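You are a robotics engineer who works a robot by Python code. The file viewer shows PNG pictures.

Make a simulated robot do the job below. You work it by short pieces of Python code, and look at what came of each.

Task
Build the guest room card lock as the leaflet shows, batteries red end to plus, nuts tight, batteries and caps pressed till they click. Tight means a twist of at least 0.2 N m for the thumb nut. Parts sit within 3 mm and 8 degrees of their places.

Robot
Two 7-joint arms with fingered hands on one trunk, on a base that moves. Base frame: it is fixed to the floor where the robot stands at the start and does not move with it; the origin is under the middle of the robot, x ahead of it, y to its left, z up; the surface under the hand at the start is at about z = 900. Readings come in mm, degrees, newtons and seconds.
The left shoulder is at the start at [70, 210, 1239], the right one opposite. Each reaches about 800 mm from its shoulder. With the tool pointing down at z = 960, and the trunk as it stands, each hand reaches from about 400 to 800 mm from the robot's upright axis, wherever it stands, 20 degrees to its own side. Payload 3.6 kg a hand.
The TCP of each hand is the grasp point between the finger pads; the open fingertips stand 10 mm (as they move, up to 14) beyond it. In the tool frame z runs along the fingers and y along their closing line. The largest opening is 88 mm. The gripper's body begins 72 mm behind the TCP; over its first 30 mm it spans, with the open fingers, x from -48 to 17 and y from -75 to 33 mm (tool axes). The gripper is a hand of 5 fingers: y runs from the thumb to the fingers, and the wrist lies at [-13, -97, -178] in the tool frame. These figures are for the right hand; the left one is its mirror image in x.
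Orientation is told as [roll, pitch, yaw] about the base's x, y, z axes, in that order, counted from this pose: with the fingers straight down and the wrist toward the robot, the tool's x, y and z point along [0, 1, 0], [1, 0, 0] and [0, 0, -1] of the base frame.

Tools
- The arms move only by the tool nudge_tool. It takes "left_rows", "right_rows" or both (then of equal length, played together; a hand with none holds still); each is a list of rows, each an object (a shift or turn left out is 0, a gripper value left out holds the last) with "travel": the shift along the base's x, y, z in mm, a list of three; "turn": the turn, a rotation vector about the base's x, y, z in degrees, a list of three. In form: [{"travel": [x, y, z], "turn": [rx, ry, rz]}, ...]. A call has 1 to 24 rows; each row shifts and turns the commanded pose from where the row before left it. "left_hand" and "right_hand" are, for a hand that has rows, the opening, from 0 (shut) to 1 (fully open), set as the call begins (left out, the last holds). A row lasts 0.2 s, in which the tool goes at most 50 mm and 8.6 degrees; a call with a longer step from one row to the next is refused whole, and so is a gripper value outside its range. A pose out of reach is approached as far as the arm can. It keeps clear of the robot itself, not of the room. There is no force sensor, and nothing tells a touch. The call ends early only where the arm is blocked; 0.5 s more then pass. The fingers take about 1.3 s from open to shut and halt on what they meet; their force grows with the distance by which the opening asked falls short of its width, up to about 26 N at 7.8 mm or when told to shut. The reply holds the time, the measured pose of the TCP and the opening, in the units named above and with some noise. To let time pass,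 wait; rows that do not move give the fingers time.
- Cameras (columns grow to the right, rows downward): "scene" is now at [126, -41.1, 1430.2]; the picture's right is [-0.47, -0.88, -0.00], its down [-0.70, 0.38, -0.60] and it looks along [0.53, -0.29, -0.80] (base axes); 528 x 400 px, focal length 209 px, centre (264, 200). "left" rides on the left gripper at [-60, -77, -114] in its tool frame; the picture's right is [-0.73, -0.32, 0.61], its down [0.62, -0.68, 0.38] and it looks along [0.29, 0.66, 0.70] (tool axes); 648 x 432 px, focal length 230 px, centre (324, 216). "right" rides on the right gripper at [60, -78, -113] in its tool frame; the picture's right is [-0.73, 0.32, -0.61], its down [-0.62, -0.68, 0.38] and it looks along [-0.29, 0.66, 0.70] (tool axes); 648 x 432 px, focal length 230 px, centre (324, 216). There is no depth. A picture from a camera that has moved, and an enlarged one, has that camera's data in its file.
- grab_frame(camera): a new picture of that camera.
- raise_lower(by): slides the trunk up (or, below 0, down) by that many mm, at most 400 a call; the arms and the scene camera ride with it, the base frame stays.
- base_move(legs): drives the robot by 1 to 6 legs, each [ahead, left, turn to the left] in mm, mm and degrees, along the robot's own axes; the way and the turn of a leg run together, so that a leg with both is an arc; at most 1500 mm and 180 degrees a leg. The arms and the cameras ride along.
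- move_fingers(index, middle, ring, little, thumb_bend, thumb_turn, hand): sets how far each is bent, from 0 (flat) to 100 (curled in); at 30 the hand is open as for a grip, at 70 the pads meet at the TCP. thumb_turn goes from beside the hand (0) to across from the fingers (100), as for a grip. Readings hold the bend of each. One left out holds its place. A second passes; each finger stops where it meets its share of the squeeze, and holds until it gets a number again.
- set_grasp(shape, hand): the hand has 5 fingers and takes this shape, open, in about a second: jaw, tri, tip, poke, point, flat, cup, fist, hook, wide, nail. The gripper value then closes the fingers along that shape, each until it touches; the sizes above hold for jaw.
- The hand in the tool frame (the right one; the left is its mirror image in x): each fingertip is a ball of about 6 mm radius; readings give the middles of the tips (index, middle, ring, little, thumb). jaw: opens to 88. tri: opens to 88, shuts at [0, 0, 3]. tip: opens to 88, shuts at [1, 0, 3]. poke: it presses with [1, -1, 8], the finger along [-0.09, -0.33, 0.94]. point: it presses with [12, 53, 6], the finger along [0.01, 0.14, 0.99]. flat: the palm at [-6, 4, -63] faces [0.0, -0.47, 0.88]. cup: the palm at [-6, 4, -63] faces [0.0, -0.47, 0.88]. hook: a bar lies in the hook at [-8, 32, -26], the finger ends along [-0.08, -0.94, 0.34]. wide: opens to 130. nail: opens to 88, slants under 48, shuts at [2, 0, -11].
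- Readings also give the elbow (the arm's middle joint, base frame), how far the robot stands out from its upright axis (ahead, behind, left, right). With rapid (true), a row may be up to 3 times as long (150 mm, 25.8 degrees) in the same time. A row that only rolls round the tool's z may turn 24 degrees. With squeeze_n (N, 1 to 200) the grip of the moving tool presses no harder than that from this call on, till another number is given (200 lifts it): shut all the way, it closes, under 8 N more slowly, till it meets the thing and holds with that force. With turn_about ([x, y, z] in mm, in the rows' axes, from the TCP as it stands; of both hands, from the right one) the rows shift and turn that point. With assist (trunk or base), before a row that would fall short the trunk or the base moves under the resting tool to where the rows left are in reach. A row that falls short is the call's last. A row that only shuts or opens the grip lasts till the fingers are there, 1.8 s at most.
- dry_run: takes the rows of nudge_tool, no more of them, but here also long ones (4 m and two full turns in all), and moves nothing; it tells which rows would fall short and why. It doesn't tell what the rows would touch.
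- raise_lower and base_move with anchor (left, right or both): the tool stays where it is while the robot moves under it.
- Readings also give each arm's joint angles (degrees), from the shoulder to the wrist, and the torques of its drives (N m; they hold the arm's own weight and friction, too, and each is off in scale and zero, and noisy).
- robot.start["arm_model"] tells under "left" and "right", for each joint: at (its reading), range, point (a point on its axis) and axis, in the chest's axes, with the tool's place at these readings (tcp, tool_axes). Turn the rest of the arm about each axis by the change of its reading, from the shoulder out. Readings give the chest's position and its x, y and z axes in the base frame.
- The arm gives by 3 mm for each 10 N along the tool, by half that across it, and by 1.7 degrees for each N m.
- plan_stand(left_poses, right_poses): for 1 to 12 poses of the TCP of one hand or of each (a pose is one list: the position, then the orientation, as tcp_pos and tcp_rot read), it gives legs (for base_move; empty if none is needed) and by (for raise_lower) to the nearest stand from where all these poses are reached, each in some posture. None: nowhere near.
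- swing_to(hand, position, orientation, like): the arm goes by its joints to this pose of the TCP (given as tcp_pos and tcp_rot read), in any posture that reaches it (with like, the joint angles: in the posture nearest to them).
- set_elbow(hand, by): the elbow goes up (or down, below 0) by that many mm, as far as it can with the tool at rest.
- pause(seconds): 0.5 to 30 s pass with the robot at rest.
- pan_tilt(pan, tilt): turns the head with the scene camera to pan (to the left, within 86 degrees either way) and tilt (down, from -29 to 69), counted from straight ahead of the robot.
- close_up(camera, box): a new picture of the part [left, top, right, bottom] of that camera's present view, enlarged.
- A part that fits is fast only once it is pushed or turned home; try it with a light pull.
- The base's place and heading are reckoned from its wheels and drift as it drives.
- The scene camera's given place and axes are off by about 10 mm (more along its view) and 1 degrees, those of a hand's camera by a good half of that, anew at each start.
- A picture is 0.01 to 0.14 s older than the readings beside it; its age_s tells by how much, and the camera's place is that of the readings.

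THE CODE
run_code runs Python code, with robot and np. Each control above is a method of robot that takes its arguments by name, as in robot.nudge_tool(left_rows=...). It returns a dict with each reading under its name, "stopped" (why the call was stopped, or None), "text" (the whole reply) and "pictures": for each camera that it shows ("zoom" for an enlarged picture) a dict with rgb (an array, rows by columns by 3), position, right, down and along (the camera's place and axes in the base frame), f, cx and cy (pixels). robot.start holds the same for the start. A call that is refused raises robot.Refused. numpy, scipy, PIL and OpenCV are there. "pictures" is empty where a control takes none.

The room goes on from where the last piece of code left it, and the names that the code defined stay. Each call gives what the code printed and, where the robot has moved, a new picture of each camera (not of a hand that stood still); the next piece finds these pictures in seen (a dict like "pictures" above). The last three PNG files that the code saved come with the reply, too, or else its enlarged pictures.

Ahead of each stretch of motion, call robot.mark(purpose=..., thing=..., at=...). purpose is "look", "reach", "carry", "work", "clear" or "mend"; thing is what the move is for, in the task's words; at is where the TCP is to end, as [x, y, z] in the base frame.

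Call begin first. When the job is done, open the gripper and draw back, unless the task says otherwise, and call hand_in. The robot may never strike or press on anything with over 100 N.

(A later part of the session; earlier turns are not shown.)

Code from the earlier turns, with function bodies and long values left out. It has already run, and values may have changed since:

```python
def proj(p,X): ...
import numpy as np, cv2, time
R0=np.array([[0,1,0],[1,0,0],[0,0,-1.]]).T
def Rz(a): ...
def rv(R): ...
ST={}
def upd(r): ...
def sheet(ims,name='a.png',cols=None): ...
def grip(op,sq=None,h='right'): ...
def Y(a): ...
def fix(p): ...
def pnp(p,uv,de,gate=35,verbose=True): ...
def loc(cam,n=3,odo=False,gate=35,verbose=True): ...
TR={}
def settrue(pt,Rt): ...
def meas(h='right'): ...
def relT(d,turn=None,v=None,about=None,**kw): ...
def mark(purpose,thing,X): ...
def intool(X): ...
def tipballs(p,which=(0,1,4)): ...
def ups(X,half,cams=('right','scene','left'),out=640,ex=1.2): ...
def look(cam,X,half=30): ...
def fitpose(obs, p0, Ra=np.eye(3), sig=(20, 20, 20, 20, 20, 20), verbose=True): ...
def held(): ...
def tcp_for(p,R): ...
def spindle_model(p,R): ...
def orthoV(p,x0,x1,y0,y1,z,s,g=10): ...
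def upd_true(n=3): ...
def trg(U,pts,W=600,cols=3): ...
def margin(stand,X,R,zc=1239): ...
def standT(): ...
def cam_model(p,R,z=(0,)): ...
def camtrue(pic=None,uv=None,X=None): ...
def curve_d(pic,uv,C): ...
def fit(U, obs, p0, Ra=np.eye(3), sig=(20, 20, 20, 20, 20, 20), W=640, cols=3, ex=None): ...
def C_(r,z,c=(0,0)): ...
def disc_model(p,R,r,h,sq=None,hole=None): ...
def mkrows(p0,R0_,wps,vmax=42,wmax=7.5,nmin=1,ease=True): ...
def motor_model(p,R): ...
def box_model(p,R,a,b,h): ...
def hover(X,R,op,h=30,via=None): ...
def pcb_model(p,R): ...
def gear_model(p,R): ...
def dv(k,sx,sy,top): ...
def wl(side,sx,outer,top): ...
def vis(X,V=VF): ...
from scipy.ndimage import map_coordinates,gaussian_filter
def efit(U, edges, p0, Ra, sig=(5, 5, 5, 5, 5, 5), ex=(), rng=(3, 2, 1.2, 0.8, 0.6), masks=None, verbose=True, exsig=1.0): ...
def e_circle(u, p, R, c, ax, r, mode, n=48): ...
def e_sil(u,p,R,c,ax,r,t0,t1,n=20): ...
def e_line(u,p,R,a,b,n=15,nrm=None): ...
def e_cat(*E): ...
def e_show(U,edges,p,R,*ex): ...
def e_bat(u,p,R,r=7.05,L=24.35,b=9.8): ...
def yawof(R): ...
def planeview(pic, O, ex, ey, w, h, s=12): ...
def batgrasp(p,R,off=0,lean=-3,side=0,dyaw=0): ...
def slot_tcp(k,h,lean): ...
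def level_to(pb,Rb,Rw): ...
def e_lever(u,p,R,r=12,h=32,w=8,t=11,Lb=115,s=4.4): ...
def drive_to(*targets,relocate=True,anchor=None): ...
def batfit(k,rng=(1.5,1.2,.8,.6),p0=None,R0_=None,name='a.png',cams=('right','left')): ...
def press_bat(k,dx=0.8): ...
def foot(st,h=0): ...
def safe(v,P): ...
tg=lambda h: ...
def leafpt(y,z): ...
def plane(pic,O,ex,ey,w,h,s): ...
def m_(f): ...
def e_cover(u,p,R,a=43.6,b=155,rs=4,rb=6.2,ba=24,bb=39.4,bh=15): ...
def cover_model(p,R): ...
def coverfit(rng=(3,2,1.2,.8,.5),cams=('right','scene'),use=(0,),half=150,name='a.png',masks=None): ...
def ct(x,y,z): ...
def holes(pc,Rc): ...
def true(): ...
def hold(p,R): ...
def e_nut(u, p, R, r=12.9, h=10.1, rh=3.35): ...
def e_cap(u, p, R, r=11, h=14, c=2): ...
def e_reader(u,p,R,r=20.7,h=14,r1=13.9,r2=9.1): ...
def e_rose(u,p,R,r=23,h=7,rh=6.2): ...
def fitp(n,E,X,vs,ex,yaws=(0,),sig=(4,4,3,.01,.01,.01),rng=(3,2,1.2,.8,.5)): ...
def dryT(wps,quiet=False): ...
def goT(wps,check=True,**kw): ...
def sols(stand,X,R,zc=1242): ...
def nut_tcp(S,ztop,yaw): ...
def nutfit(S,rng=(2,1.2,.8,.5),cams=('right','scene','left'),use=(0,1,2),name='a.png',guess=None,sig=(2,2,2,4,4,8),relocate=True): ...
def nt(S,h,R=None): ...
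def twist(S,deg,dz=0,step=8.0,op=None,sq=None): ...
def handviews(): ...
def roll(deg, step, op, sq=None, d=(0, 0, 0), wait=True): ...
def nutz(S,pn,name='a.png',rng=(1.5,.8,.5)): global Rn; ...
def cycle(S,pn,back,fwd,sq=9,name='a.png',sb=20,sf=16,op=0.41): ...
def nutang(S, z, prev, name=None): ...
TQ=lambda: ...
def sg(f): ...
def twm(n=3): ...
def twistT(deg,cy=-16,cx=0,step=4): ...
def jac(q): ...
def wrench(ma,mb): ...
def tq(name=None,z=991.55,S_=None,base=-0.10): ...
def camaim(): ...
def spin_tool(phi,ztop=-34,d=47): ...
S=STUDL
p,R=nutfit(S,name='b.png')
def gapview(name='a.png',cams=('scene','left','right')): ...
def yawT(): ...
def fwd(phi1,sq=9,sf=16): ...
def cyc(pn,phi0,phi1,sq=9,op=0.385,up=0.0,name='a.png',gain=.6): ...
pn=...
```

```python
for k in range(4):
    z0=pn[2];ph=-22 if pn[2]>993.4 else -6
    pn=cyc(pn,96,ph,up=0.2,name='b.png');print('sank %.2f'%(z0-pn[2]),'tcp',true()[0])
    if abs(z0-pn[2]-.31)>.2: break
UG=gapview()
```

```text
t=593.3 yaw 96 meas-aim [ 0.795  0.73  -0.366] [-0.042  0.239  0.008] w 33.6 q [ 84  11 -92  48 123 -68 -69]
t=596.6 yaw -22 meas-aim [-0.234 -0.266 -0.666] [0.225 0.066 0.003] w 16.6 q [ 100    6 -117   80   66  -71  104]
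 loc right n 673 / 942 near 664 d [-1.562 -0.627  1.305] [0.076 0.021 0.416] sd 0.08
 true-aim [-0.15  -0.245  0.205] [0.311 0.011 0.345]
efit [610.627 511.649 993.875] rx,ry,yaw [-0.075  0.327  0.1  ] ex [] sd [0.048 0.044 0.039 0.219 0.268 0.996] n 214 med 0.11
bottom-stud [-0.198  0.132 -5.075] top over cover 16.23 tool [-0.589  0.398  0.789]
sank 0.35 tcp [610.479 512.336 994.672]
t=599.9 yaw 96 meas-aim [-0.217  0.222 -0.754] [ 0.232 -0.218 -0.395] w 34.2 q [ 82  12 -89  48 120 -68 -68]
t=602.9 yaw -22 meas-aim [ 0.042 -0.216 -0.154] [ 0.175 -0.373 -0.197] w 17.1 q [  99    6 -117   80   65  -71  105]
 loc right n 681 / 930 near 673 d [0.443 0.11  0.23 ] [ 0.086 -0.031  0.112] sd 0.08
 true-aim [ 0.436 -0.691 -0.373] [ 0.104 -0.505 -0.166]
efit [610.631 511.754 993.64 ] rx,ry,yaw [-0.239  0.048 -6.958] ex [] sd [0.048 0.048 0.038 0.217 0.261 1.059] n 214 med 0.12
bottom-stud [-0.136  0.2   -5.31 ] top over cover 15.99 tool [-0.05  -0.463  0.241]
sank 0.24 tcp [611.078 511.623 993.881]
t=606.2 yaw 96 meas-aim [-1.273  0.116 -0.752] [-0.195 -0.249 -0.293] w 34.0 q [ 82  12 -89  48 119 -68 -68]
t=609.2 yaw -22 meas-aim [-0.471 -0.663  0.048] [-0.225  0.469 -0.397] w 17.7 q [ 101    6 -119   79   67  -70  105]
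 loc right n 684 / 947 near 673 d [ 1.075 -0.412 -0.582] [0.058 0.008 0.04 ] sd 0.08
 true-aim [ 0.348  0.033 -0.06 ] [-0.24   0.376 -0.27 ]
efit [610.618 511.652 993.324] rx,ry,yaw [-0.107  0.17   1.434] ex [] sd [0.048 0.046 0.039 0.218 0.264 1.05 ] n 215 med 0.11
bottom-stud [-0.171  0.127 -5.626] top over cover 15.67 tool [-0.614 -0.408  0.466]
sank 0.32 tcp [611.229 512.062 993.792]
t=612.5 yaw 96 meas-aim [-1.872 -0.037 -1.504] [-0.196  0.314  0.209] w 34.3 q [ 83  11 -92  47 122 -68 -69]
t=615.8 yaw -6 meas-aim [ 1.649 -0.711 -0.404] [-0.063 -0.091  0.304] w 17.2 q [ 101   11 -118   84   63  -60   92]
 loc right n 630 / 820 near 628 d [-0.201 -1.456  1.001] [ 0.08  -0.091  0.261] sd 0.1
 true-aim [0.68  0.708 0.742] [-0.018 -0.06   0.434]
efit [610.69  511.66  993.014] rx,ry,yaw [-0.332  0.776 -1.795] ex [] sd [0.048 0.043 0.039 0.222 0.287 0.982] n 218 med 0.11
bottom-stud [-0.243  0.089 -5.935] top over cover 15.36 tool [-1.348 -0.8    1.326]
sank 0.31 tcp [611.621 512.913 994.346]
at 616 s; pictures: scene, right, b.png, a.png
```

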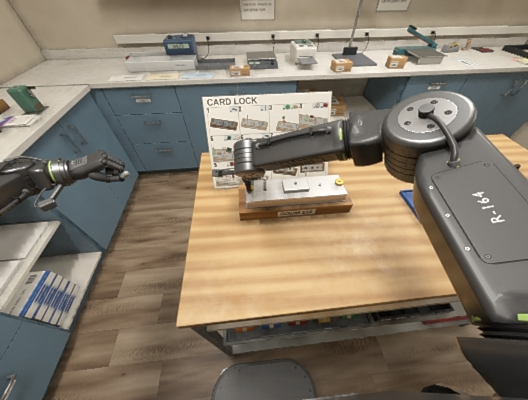

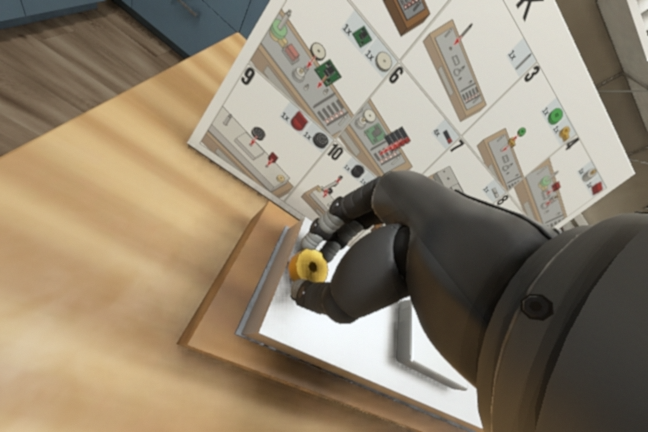

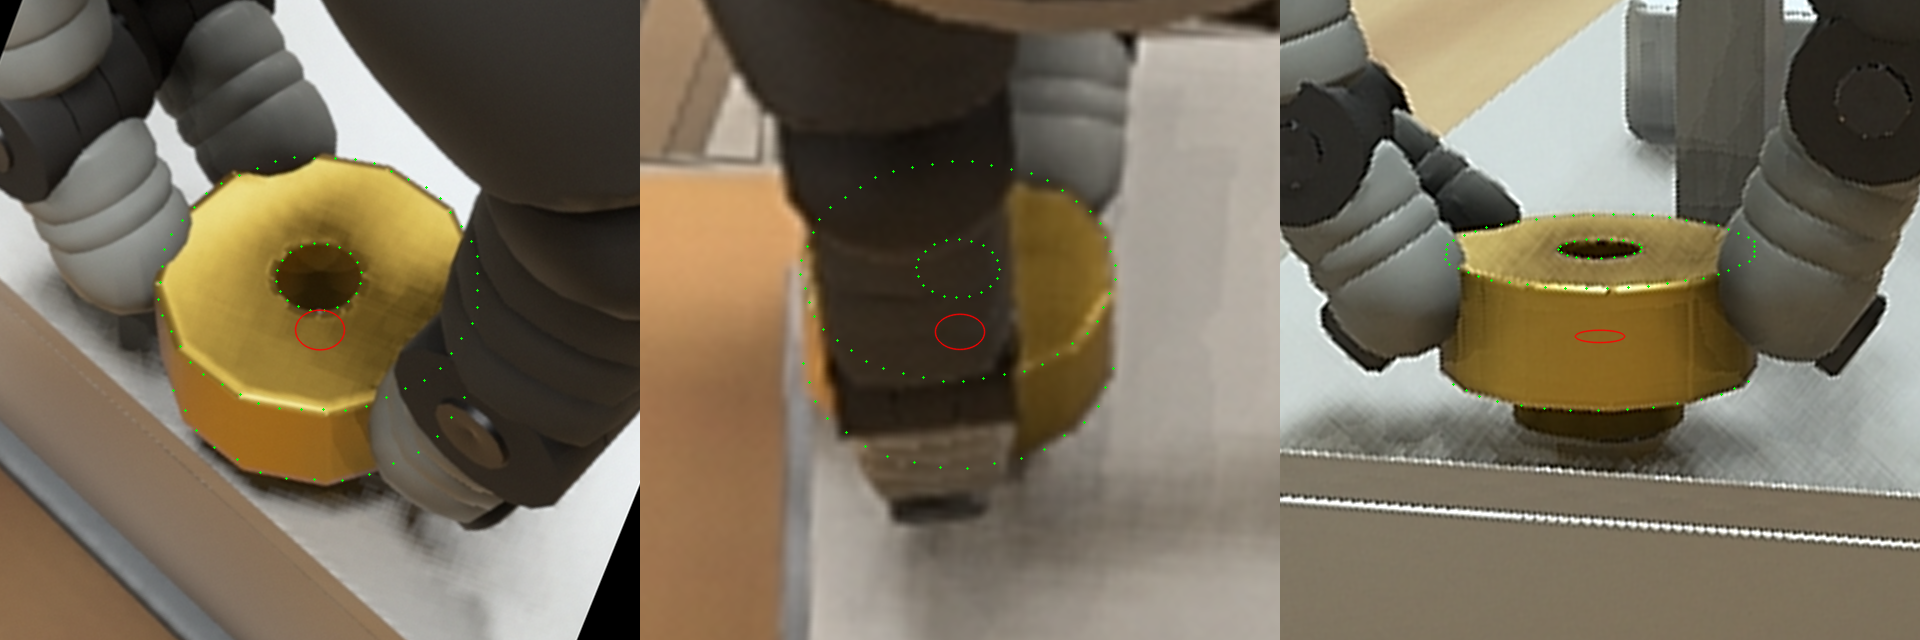

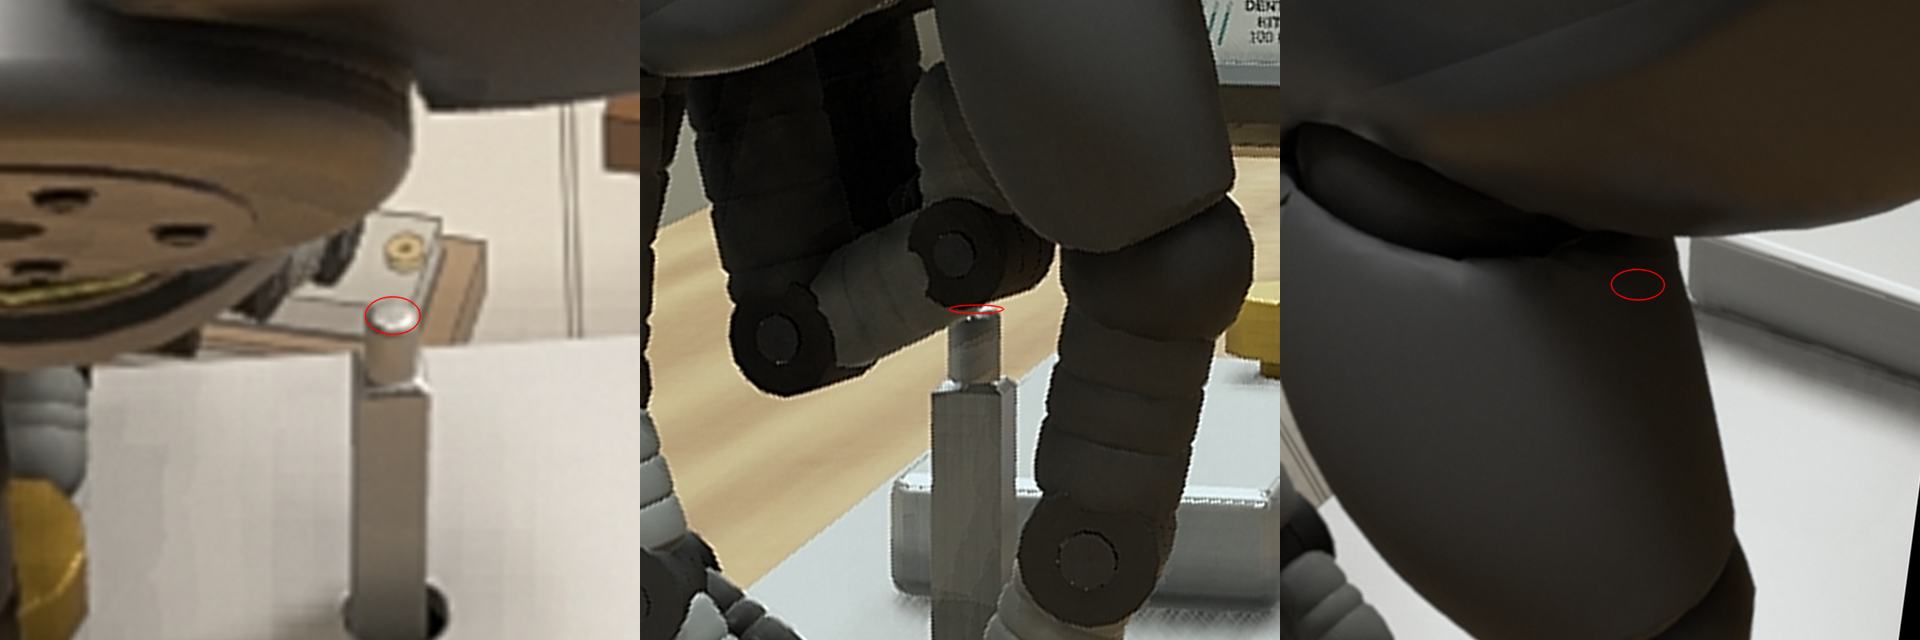

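```python
for k in range(4):
    z0=pn[2]
    pn=cyc(pn,96,-4,up=-0.9,name='b.png');print('sank %.2f'%(z0-pn[2]),'tcp',true()[0],ST['right_fingertips'][4])
    if abs(z0-pn[2]-.28)>.15: break
UG=gapview()
```

```text
t=619.2 yaw 96 meas-aim [-1.995 -0.471 -0.746] [ 0.132  0.465 -0.488] w 34.8 q [ 82  12 -89  48 120 -68 -68]
t=622.2 yaw -4 meas-aim [ 0.468 -0.244 -0.846] [ 0.343 -0.057 -0.498] w 16.6 q [  99   12 -115   85   61  -61   91]
 loc right n 607 / 796 near 607 d [-0.415 -0.897  0.153] [0.058 0.013 0.006] sd 0.14
 true-aim [-0.601 -0.131 -0.38 ] [ 0.327 -0.027 -0.481]
efit [610.663 511.613 992.7  ] rx,ry,yaw [-0.362  0.021 -4.196] ex [] sd [0.049 0.044 0.039 0.221 0.274 0.994] n 210 med 0.11
bottom-stud [-0.098  0.029 -6.25 ] top over cover 15.05 tool [-0.794  0.23   0.555]
sank 0.31 tcp [610.498 512.415 993.267] [-0.9, -16.4, 3.4]
t=625.6 yaw 96 meas-aim [-1.367  0.427 -0.467] [ 0.182 -0.064  0.207] w 34.1 q [ 82  12 -88  48 119 -69 -68]
t=628.6 yaw -4 meas-aim [-0.243 -0.663 -0.967] [-0.075  0.178  0.504] w 18.6 q [  99   13 -116   85   62  -60   90]
 loc right n 588 / 787 near 588 d [ 1.068 -0.055  1.337] [-0.028  0.033  0.044] sd 0.14
 true-aim [-0.261  0.281 -0.102] [-0.113  0.163  0.533]
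efit [610.709 511.697 992.545] rx,ry,yaw [-0.382 -0.146 -9.191] ex [] sd [0.047 0.045 0.039 0.221 0.266 0.955] n 220 med 0.11
bottom-stud [-0.022  0.104 -6.405] top over cover 14.89 tool [-0.908  0.375 -0.094]
sank 0.16 tcp [610.388 512.627 992.464] [-0.3, -16.7, 1.6]
t=631.8 yaw 96 meas-aim [-0.837 -0.442 -0.791] [ 0.036 -0.052 -0.493] w 36.1 q [ 82  12 -88  48 119 -68 -68]
t=634.8 yaw -4 meas-aim [-1.092 -0.319 -0.991] [ 0.12  -0.293 -0.197] w 19.4 q [  99   12 -116   85   61  -60   91]
 loc right n 597 / 794 near 596 d [-0.065  0.38   1.592] [0.044 0.061 0.05 ] sd 0.12
 true-aim [-0.02   0.025 -0.313] [ 0.095 -0.283 -0.317]
efit [610.779 511.665 992.293] rx,ry,yaw [ -0.357  -0.061 -10.375] ex [] sd [0.047 0.043 0.038 0.221 0.257 1.013] n 220 med 0.10
bottom-stud [ 0.028  0.081 -6.657] top over cover 14.64 tool [-0.764  0.252 -0.726]
sank 0.25 tcp [610.585 512.456 991.578] [0.5, -17.3, 1.6]
t=637.9 yaw 96 meas-aim [-1.355 -0.443  0.522] [ 0.26  -0.046  0.008] w 35.9 q [ 82  12 -88  48 119 -68 -68]
t=640.9 yaw -4 meas-aim [-0.213 -0.679  0.022] [0.043 0.29  0.202] w 19.6 q [ 100   12 -116   85   62  -60   91]
 loc right n 610 / 804 near 609 d [-0.483  0.062  1.713] [-0.062  0.055  0.105] sd 0.11
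 true-aim [-0.016  0.064  0.525] [-0.023  0.171  0.126]
efit [610.683 511.662 992.026] rx,ry,yaw [ -0.211  -0.166 -13.898] ex [] sd [0.048 0.045 0.04  0.231 0.273 1.006] n 213 med 0.10
bottom-stud [-0.042  0.105 -6.924] top over cover 14.38 tool [-0.849  0.172  0.065]
sank 0.27 tcp [610.569 512.52  992.103] [-1.2, -17.0, 2.0]
at 641 s; pictures: scene, b.png, a.png
```

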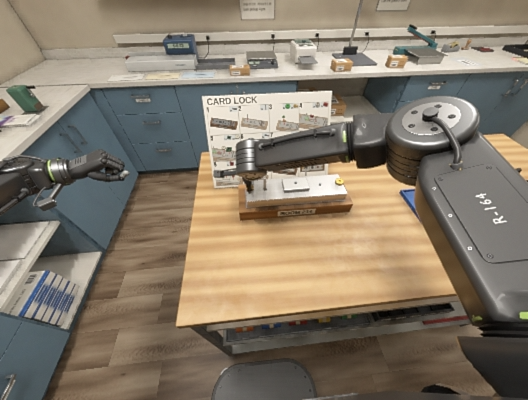

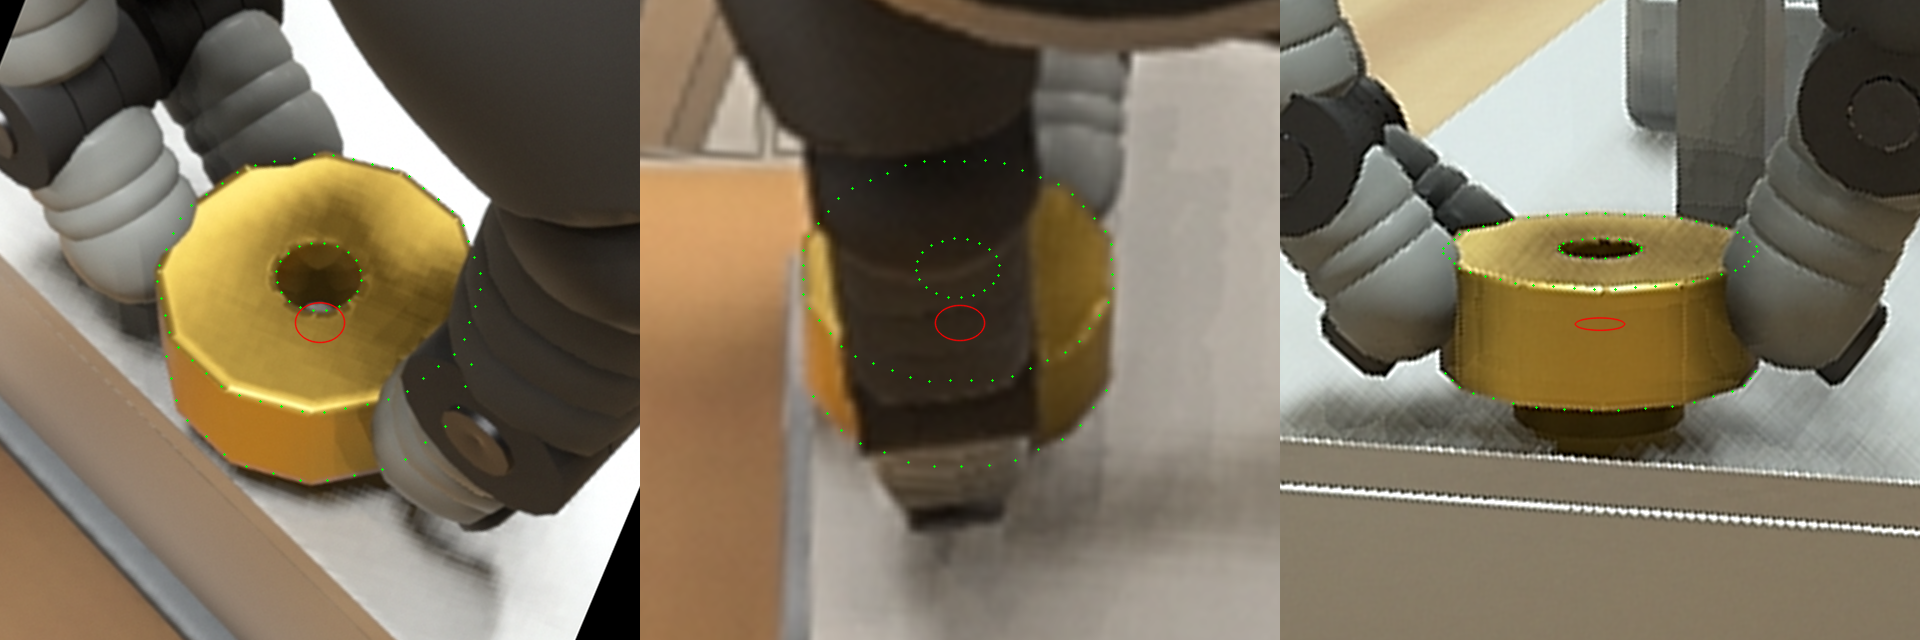

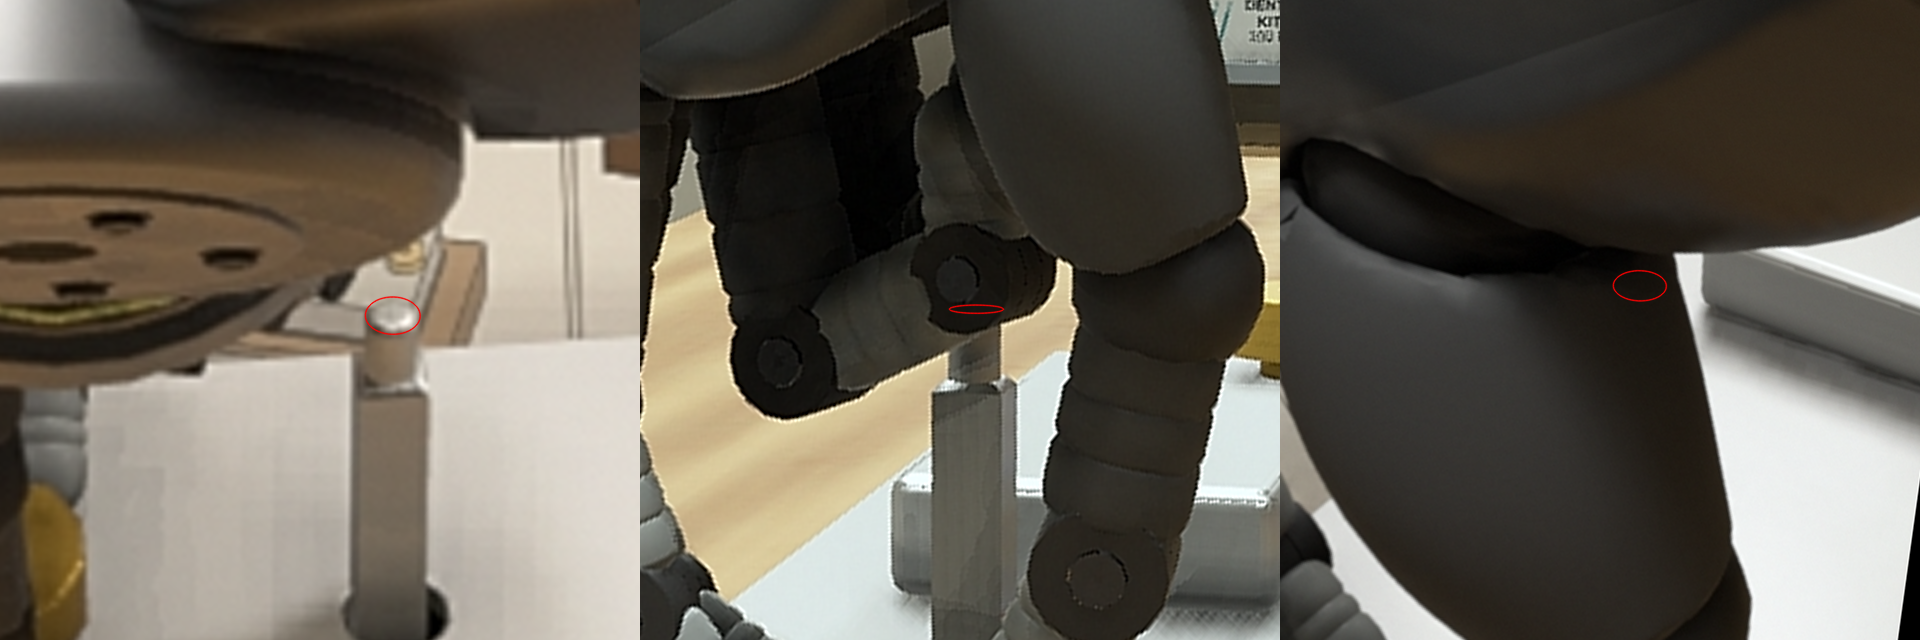

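```python
z0=pn[2];pn=cyc(pn,96,-2,up=-1.2,name='b.png');print('sank %.2f'%(z0-pn[2]),'tcp',true()[0],ST['right_fingertips'][4])
S=np.r_[pn[:2]*.5+S[:2]*.5,985.65]
a0=nutang(S,pn[2],0)
pt,Rt=true();d=np.r_[(S+[0,.5,0]-pt)[:2]*.7,np.clip(pn[2]-1.4-pt[2],-1,1)*.8]
roll(94-yawT(),20,0.385,d=d);upd_true(3);print('nut in tool',intool(pn))
a1=nutang(S,pn[2],0);sheet([a0,a1],'a.png',2)
```

```text
t=643.9 yaw 96 meas-aim [-1.07  -0.243 -0.103] [ 0.127 -0.024  0.107] w 35.0 q [ 82  12 -89  48 119 -68 -69]
t=647.0 yaw -2 meas-aim [ 0.172 -0.762  0.497] [-0.355  0.04   0.005] w 20.3 q [ 100   12 -117   85   62  -58   89]
 loc right n 585 / 785 near 585 d [-0.369  1.105  0.897] [ 0.003  0.041 -0.055] sd 0.14
 true-aim [-0.213  0.016  0.168] [-0.364  0.071 -0.03 ]
efit [610.762 511.649 991.796] rx,ry,yaw [ -0.176  -0.203 -15.85 ] ex [] sd [0.047 0.042 0.038 0.227 0.257 0.967] n 213 med 0.08
bottom-stud [ 0.046  0.097 -7.154] top over cover 14.15 tool [-0.742  0.323 -0.232]
sank 0.23 tcp [610.464 512.403 991.571] [-0.5, -16.4, 1.4]
 loc right n 678 / 821 near 678 d [-0.166  1.289  0.889] [-0.022  0.062 -0.095] sd 0.16
 true-aim [ 0.117  0.081 -0.007] [-0.025  0.021 -0.04 ]
   nut 13.0  hand -2.1  rel 15.1  q 0.97/2.10  twist err -0.04 tq [[19.45, 1.66, 3.42, -2.76, -0.47, -0.66, -0.03]] [7.3, 14.1, 3.5] [-6.9, 14.8, 3.3] [-0.5, -16.4, 1.4]
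t=650.2 yaw 94 meas-aim [-1.712 -0.892  0.029] [0.181 0.235 0.009] w 34.6 q [ 83  13 -91  50 121 -66 -67]
 loc right n 81 / 123 near 69 d [ 0.192 -0.584 -0.471] [-0.03  -0.023 -0.039] sd 0.25
 true-aim [-0.59  -1.085 -0.035] [ 0.241  0.19  -0.03 ]
nut in tool [-0.705  0.523 -1.066]
 loc right n 91 / 138 near 76 d [ 0.127 -0.6   -0.481] [-0.024 -0.038 -0.044] sd 0.26
 true-aim [-0.027 -0.007  0.012] [ 0.006 -0.015 -0.004]
   nut 13.2  hand 94.0  rel 9.3  q 0.53/1.74  twist err -0.00 tq [[21.9, -0.45, 3.36, 0.0, 0.43, 0.05, 0.0]] [7.2, 22.6, 3.4] [-7.5, 22.8, 2.7] [0.1, -23.0, 2.0]
at 650 s; pictures: scene, right, b.png, a.png
```

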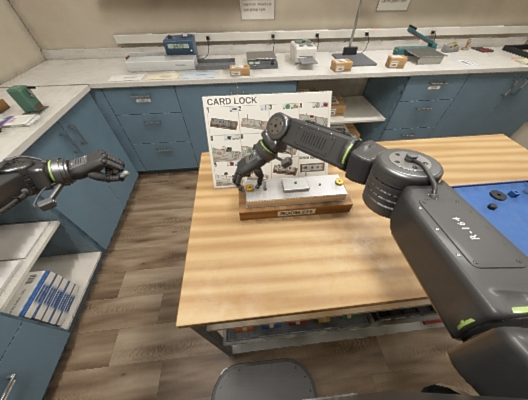

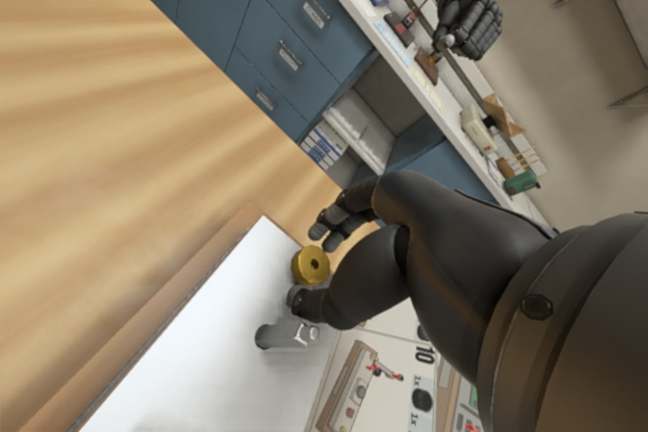

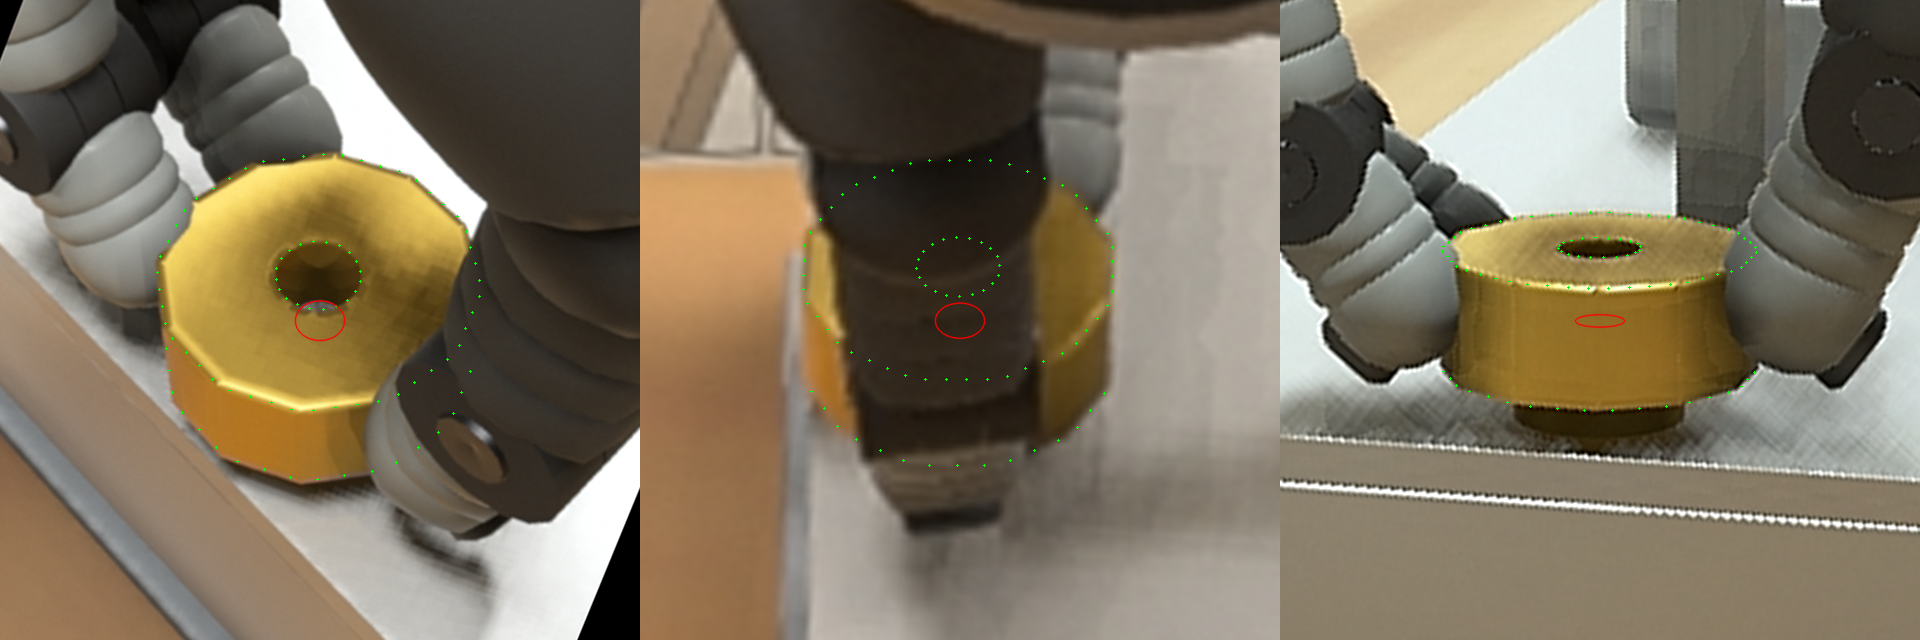

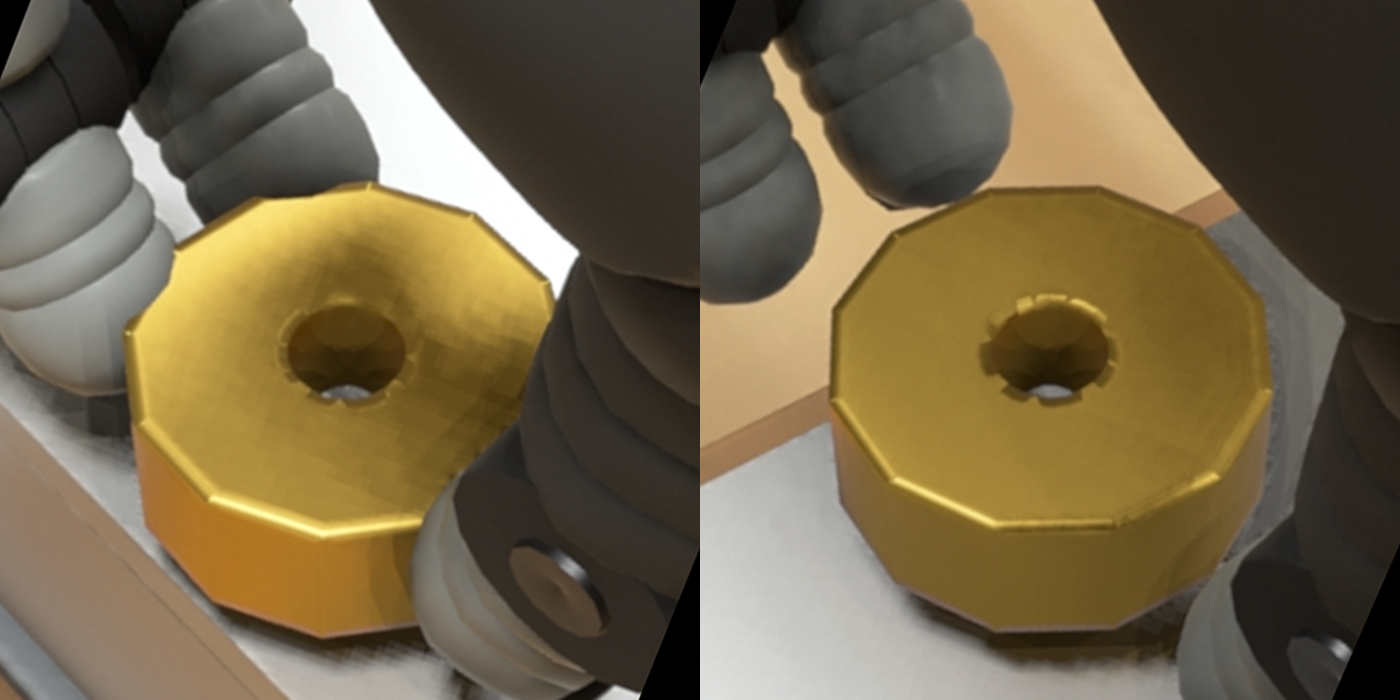

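```python
def nang(z,S_=None):
    S_=S if S_ is None else S_
    keep=dict(TR);pa,Ra=true();loc('right',2,verbose=False);pt,Rt=true()
    u=ups([S_[0],S_[1],z],20,cams=('right',),out=700)[0];TR.update(keep)
    im=gaussian_filter(u['rgb'].astype(float),(1.2,1.2,0));th=np.radians(np.arange(0,360,1.));rr=np.arange(11.3,13.9,.04)
    P=np.stack([S_[0]+rr[None]*np.cos(th)[:,None],S_[1]+rr[None]*np.sin(th)[:,None],np.full((360,len(rr)),z-.15)],-1);uv=proj(u,P.reshape(-1,3)).reshape(360,-1,2)
    v=np.stack([map_coordinates(im[...,c],[uv[...,1]-.5,uv[...,0]-.5],order=1) for c in range(3)],-1)
    yel=(v[...,0]+v[...,1])/2-v[...,2];g=np.linalg.norm(np.gradient(v,axis=1),axis=-1)
    r=rr[g.argmax(1)];ok=(yel[:,0]>25)&(g.max(1)>0.6);best=[]
    for a in np.arange(0,30,.25):
        m=12.8*np.cos(np.radians(15))/np.cos(np.radians((np.degrees(th)-a)%30-15));A=np.c_[np.ones(360),np.cos(th),np.sin(th),np.cos(2*th),np.sin(2*th)][ok];e=(r-m)[ok];w=np.ones(ok.sum())
        for _ in range(4):
            c=np.linalg.lstsq(A*w[:,None],e*w,rcond=None)[0];res=e-A@c;w=1/np.sqrt(1+(res/.1)**2)
        best.append((np.log1p((res/.1)**2).mean(),a))
    a=min(best)[1];hy=yawof(Rt@R0.T);F=ST['right_fingertips']
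    print('  nut %.1f hand %.1f rel %.1f q %.2f/%.2f'%(a,hy,(a-hy)%30,min(best)[0],max(best)[0]),'cam-aim',pt-pa,rv(Rt@Ra.T),'nut in tool',Rt.T@(np.r_[S_[:2],z]-pt),'tips',F[0],F[1],F[4])
    return a,hy,u['rgb']
mark('work','second thumb nut: tighten',S+[0,0,5])
grip(0,20);a,hy,im=nang(991.8);rel0=(a-hy)%30;ims=[im];lag=0
for k in range(4):
    twist(S,-20,step=7);a,hy,im=nang(991.72-.05*k);ims.append(im)
    rel=(a-hy)%30;dl=(rel-rel0+5)%30-5;lag+=dl;rel0=rel;print('lag',lag)
    if lag>7 or ST['right_fingertips'][4][0]<-3: break
sheet(ims,'a.png',3)
```

```text
grip w 17.9 tips [[7.3, 14.0, 3.0], [-7.7, 14.4, 2.9], [-21.1, -5.9, -51.3], [-30.6, -6.2, -55.5], [-0.2, -17.2, 2.4]] err [-2.542 -1.079  0.717]
  nut 14.5 hand 93.9 rel 10.6 q 1.14/1.94 cam-aim [0.016 0.319 0.019] [-0.146 -0.001 -0.098] nut in tool [-0.656  0.13  -1.054] tips [7.3, 14.0, 3.0] [-7.7, 14.4, 2.9] [-0.2, -17.2, 2.4]
t=656.4 aim [609.953 511.349 990.736] meas-aim [-0.935  0.059 -0.536] [0.234 0.296 0.142] w 17.4 q [ 86  20 -98  66 114 -49 -39]
  nut 29.5 hand 74.1 rel 15.4 q 1.22/2.10 cam-aim [-0.442  0.639  0.062] [0.113 0.161 0.103] nut in tool [-1.294 -0.046 -0.946] tips [8.6, 12.4, 3.1] [-8.6, 14.0, 4.1] [-1.6, -17.2, 1.5]
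lag 4.801020639100699
t=657.8 aim [609.924 511.637 990.736] meas-aim [-0.59  -0.224 -0.336] [0.02  0.293 0.041] w 16.6 q [  93   22 -109   77   99  -36   -2]
  nut 10.0 hand 54.0 rel 16.0 q 1.13/2.07 cam-aim [0.057 0.676 0.209] [0.043 0.277 0.011] nut in tool [-1.047 -0.136 -0.746] tips [8.6, 12.4, 3.1] [-8.6, 14.0, 4.1] [-0.8, -16.9, 1.6]
lag 5.3927552346809975
t=659.0 aim [609.996 511.918 990.736] meas-aim [ 1.452  1.931 -1.636] [-0.074  0.018  0.038] w 16.0 q [ 101   18 -120   84   77  -33   44]
  nut 24.0 hand 33.9 rel 20.1 q 1.27/2.25 cam-aim [0.31  0.466 0.121] [-0.051 -0.052 -0.041] nut in tool [-0.912 -0.07  -0.776] tips [6.9, 12.7, 2.9] [-7.1, 14.6, 4.3] [-0.8, -16.9, 1.6]
lag 9.442595280242216
at 659 s; pictures: scene, right
```

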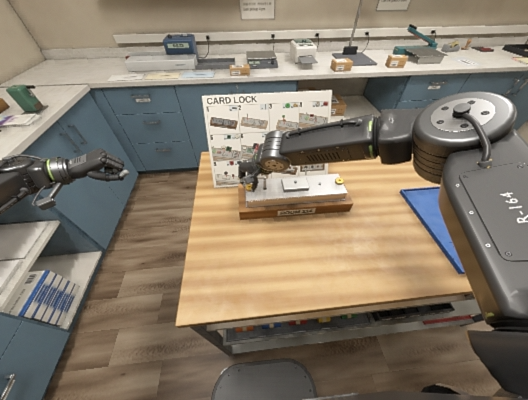

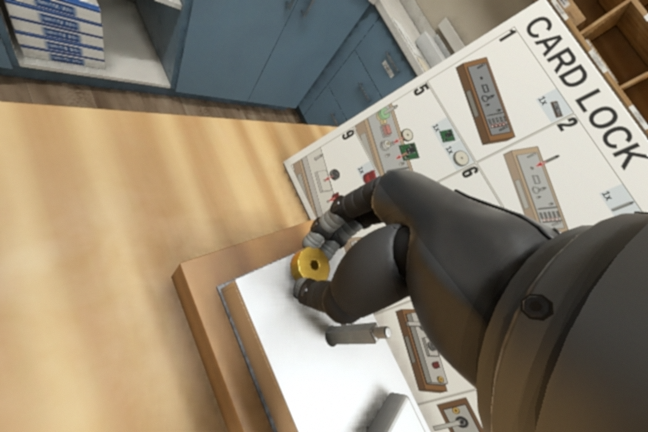

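```python
ims=[im]
for k in range(2):
    twist(S,-17,step=6);a,hy,im=nang(991.6);ims.append(im)
    rel=(a-hy)%30;dl=(rel-rel0+5)%30-5;lag+=dl;rel0=rel;print('lag',lag,dl)
    if dl>11 or ST['right_fingertips'][4][0]<-3.5: break
sheet(ims,'a.png',3)
pn=nutz(S,np.r_[S[:2],991.9],'b.png')
```

```text
t=660.2 aim [610.129 512.125 990.736] meas-aim [ 0.333  0.001 -0.136] [0.001 0.164 0.039] w 15.2 q [ 102   16 -120   87   65  -43   72]
  nut 11.0 hand 17.0 rel 24.0 q 1.25/2.24 cam-aim [-0.204  1.421 -0.015] [-0.023  0.101  0.023] nut in tool [-2.115  0.225 -0.908] tips [6.9, 12.7, 2.9] [-8.4, 14.0, 4.0] [-2.9, -16.2, 2.0]
lag 13.379078528644829 3.936483248402613
t=661.5 aim [610.318 512.285 990.736] meas-aim [0.809 1.876 0.064] [0.048 0.356 0.439] w 15.1 q [ 101   12 -119   86   62  -55   89]
  nut 1.0 hand 0.4 rel 0.6 q 1.02/1.90 cam-aim [0.271 1.612 0.066] [0.089 0.208 0.445] nut in tool [-2.31   0.155 -0.835] tips [7.6, 12.8, 3.2] [-6.9, 15.5, 3.7] [-4.0, -15.9, 2.0]
lag 19.957983515552623 6.578904986907794
 loc right n 559 / 736 near 559 d [-0.425 -0.39   0.509] [ 0.031 -0.064 -0.066] sd 0.15
 true-aim [0.213 1.576 0.163] [0.093 0.233 0.458]
efit [610.735 511.638 991.541] rx,ry,yaw [ -0.541  -0.043 -17.312] ex [] sd [0.049 0.044 0.039 0.225 0.245 1.007] n 225 med 0.11
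bottom-stud [-0.049 -0.06  -7.408] top over cover 13.89 tool [-2.213  0.192 -0.677]
at 661 s; pictures: scene, right, b.png
```

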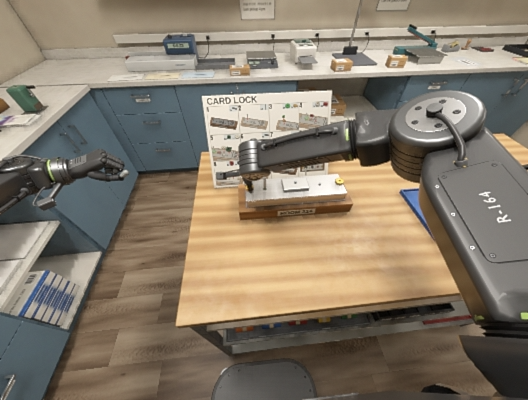

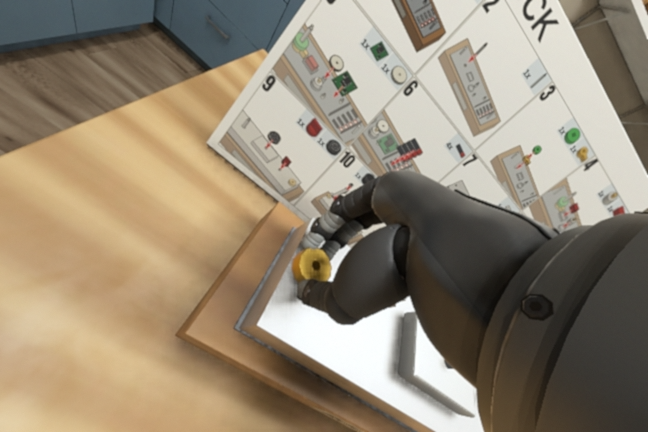

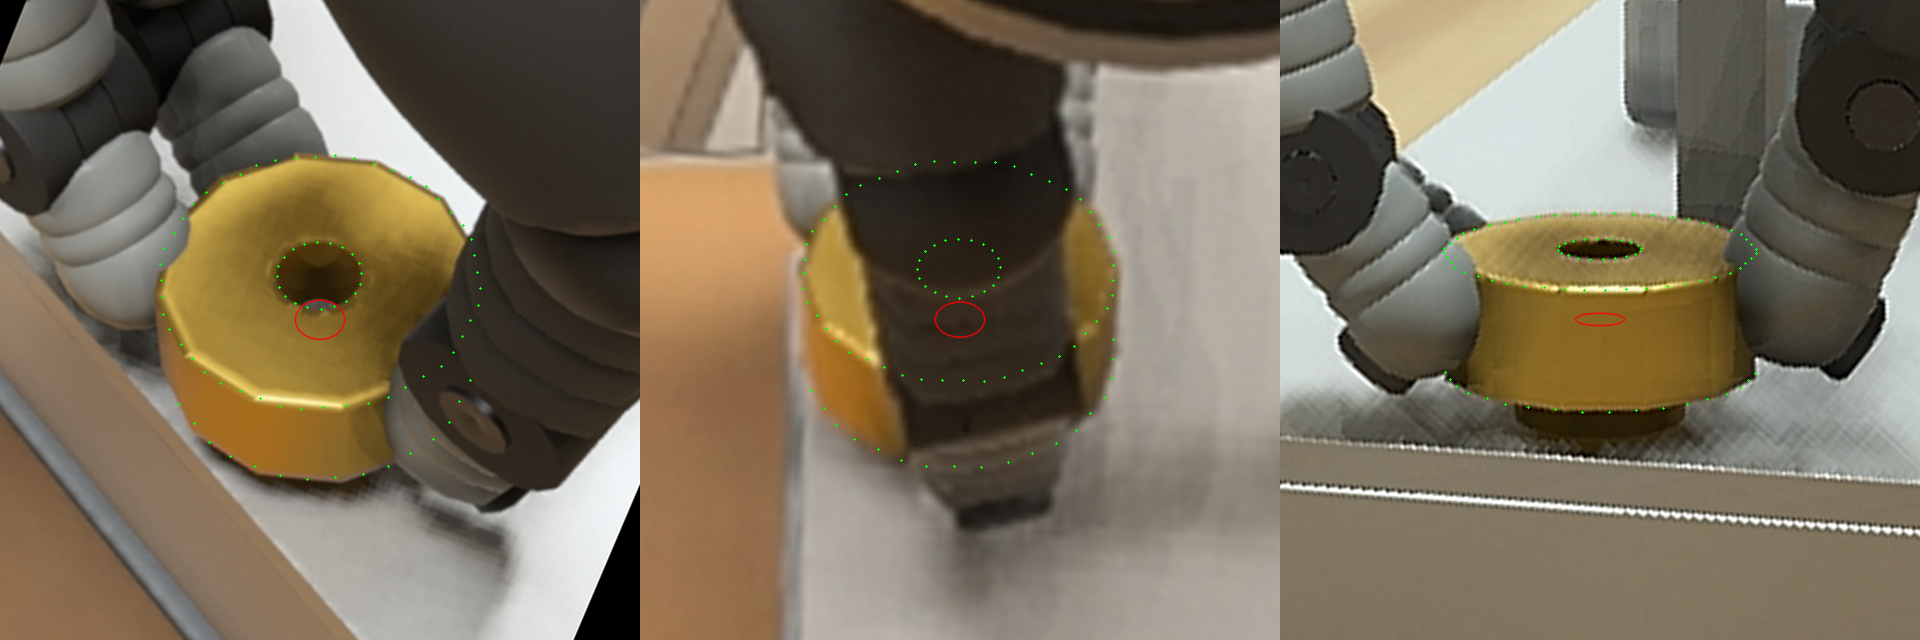

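```python
c1=camaim()
r=upd(robot.move_fingers(thumb_turn=98,hand='right'));print(r['stopped'],ST['right_bend'])
c2=camaim();print(c1,c2,c2[0]-c1[0])
a,hy,im2=nang(991.52);sheet([im,im2],'a.png',2)
```

```text
None [69.0, 67.0, 100.0, 100.0, 68.0, 95.0]
(array([-0.019,  0.009,  0.046,  0.001,  0.012, -0.001]), array([19.64,  0.36,  4.16, -3.14, -0.44, -0.16,  0.12])) (array([ 2.283,  0.132, -0.275, -0.07 , -0.127, -0.505]), array([17.44, -0.36,  3.48,  0.42,  0.77, -0.43, -0.11])) [ 2.303  0.123 -0.321 -0.071 -0.138 -0.504]
  nut 15.5 hand -0.1 rel 15.6 q 1.47/1.83 cam-aim [ 2.315  0.213 -0.231] [-0.091 -0.101 -0.54 ] nut in tool [-2.49  -2.078 -0.904] tips [6.2, 9.5, 2.2] [-7.0, 9.9, 2.5] [12.4, 7.8, -7.6]
at 663 s; pictures: scene, right, a.png
```

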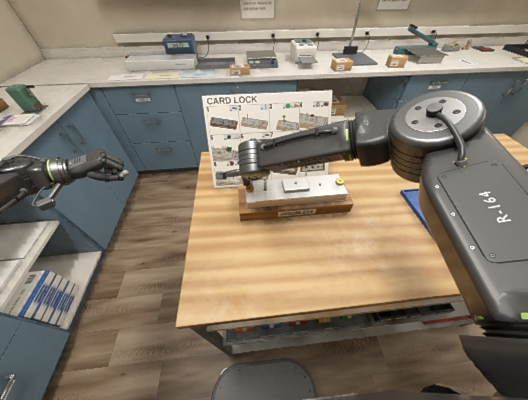

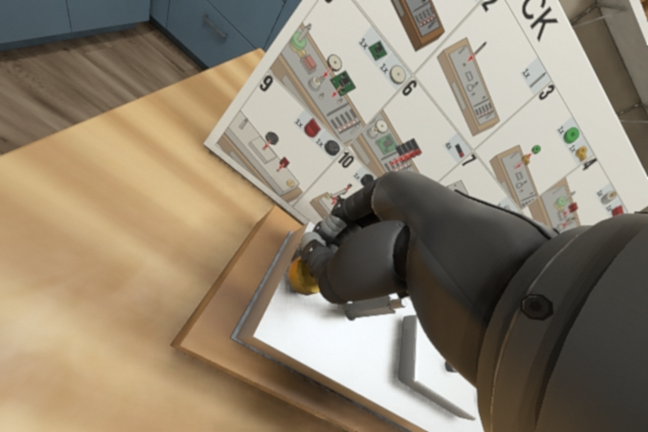

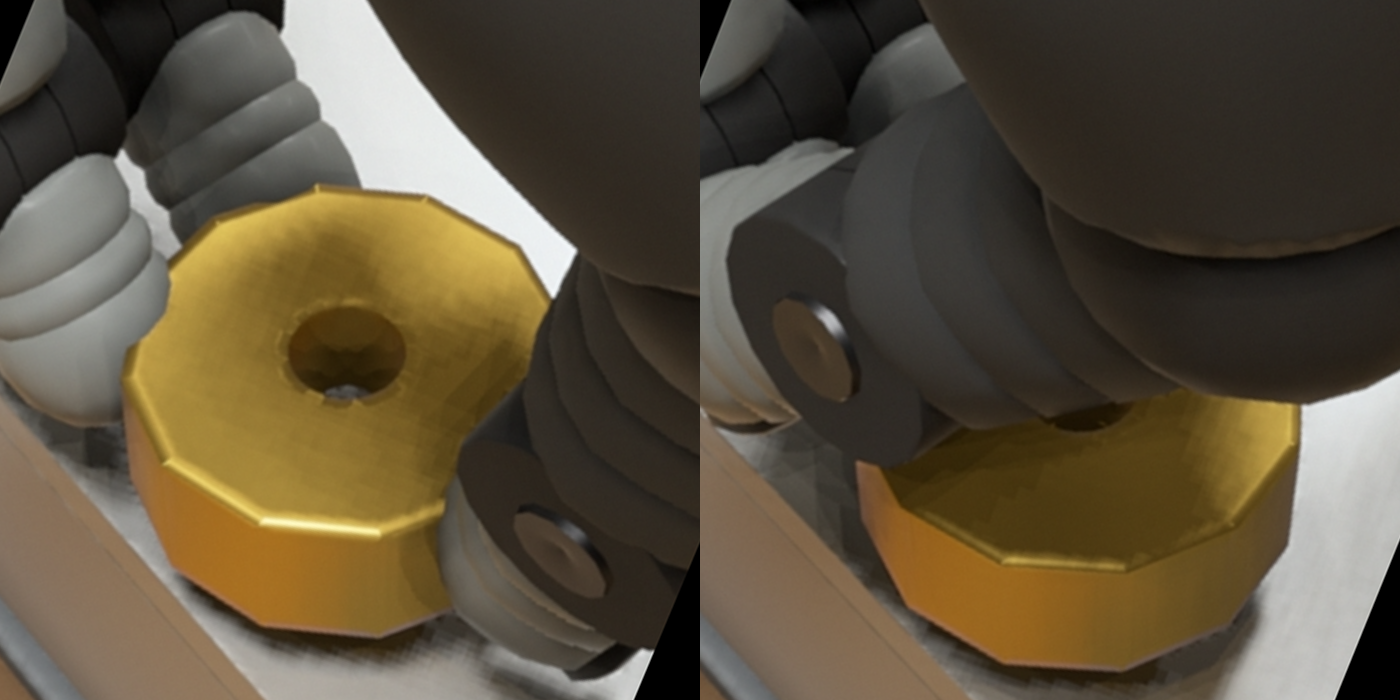

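```python
mark('mend','second thumb nut: free the thumb',true()[0])
r=upd(robot.move_fingers(thumb_turn=92,thumb_bend=52,index=54,middle=54,hand='right'));print(r['stopped'],ST['right_bend'],ST['right_fingertips'])
c3=camaim();print(c3, 'springback from c1',c1[0]-c3[0],c1[1]-c3[1],'from c2',c2[0]-c3[0],c2[1]-c3[1])
pn,Rn=nutfit(S,guess=(np.array([608.7,511,991.5]),Rz(1)),rng=(2.5,1.5,.8,.5),sig=(2,2,2,1,1,15),name='b.png')
S=np.r_[pn[:2],985.65];a,hy,im3=nang(991.52);sheet([im,im3],'a.png',2)
```

```text
None [54.0, 54.0, 100.0, 100.0, 50.0, 93.0] [[5.6, 25.2, 0.7], [-5.7, 24.2, 2.6], [-20.9, -2.3, -55.7], [-31.1, -5.2, -59.5], [13.6, -32.8, 1.5]]
(array([-0.776,  0.006, -0.037, -0.039,  0.026, -0.595]), array([19.09,  0.4 ,  3.58, -2.21, -0.54,  0.04,  0.  ])) springback from c1 [ 0.756  0.003  0.083  0.04  -0.015  0.594] [ 0.55 -0.04  0.58 -0.93  0.1  -0.2   0.12] from c2 [ 3.059  0.126 -0.238 -0.031 -0.153  0.091] [-1.65 -0.76 -0.1   2.63  1.31 -0.47 -0.11]
 loc right n 559 / 725 near 559 d [ 1.732 -0.185  1.665] [ 0.009  0.136 -0.009] sd 0.14
 true-aim [-0.812  0.007  0.041] [-0.037  0.047 -0.595]
efit [607.813 511.721 991.669] rx,ry,yaw [-0.389 -0.1    2.93 ] ex [] sd [0.042 0.045 0.037 0.216 0.23  0.939] n 224 med 0.08
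bottom-stud [-2.915  0.058 -7.28 ] top over cover 14.02 tool [-2.14  -1.896 -0.772]
  nut 1.8 hand -0.2 rel 1.9 q 1.35/2.17 cam-aim [0.035 0.03  0.002] [-0.01   0.011 -0.019] nut in tool [-2.173 -1.931 -0.62 ] tips [5.6, 25.2, 0.7] [-5.7, 24.2, 2.6] [13.6, -32.8, 1.5]
at 664 s; pictures: scene, right, b.png, a.png
```

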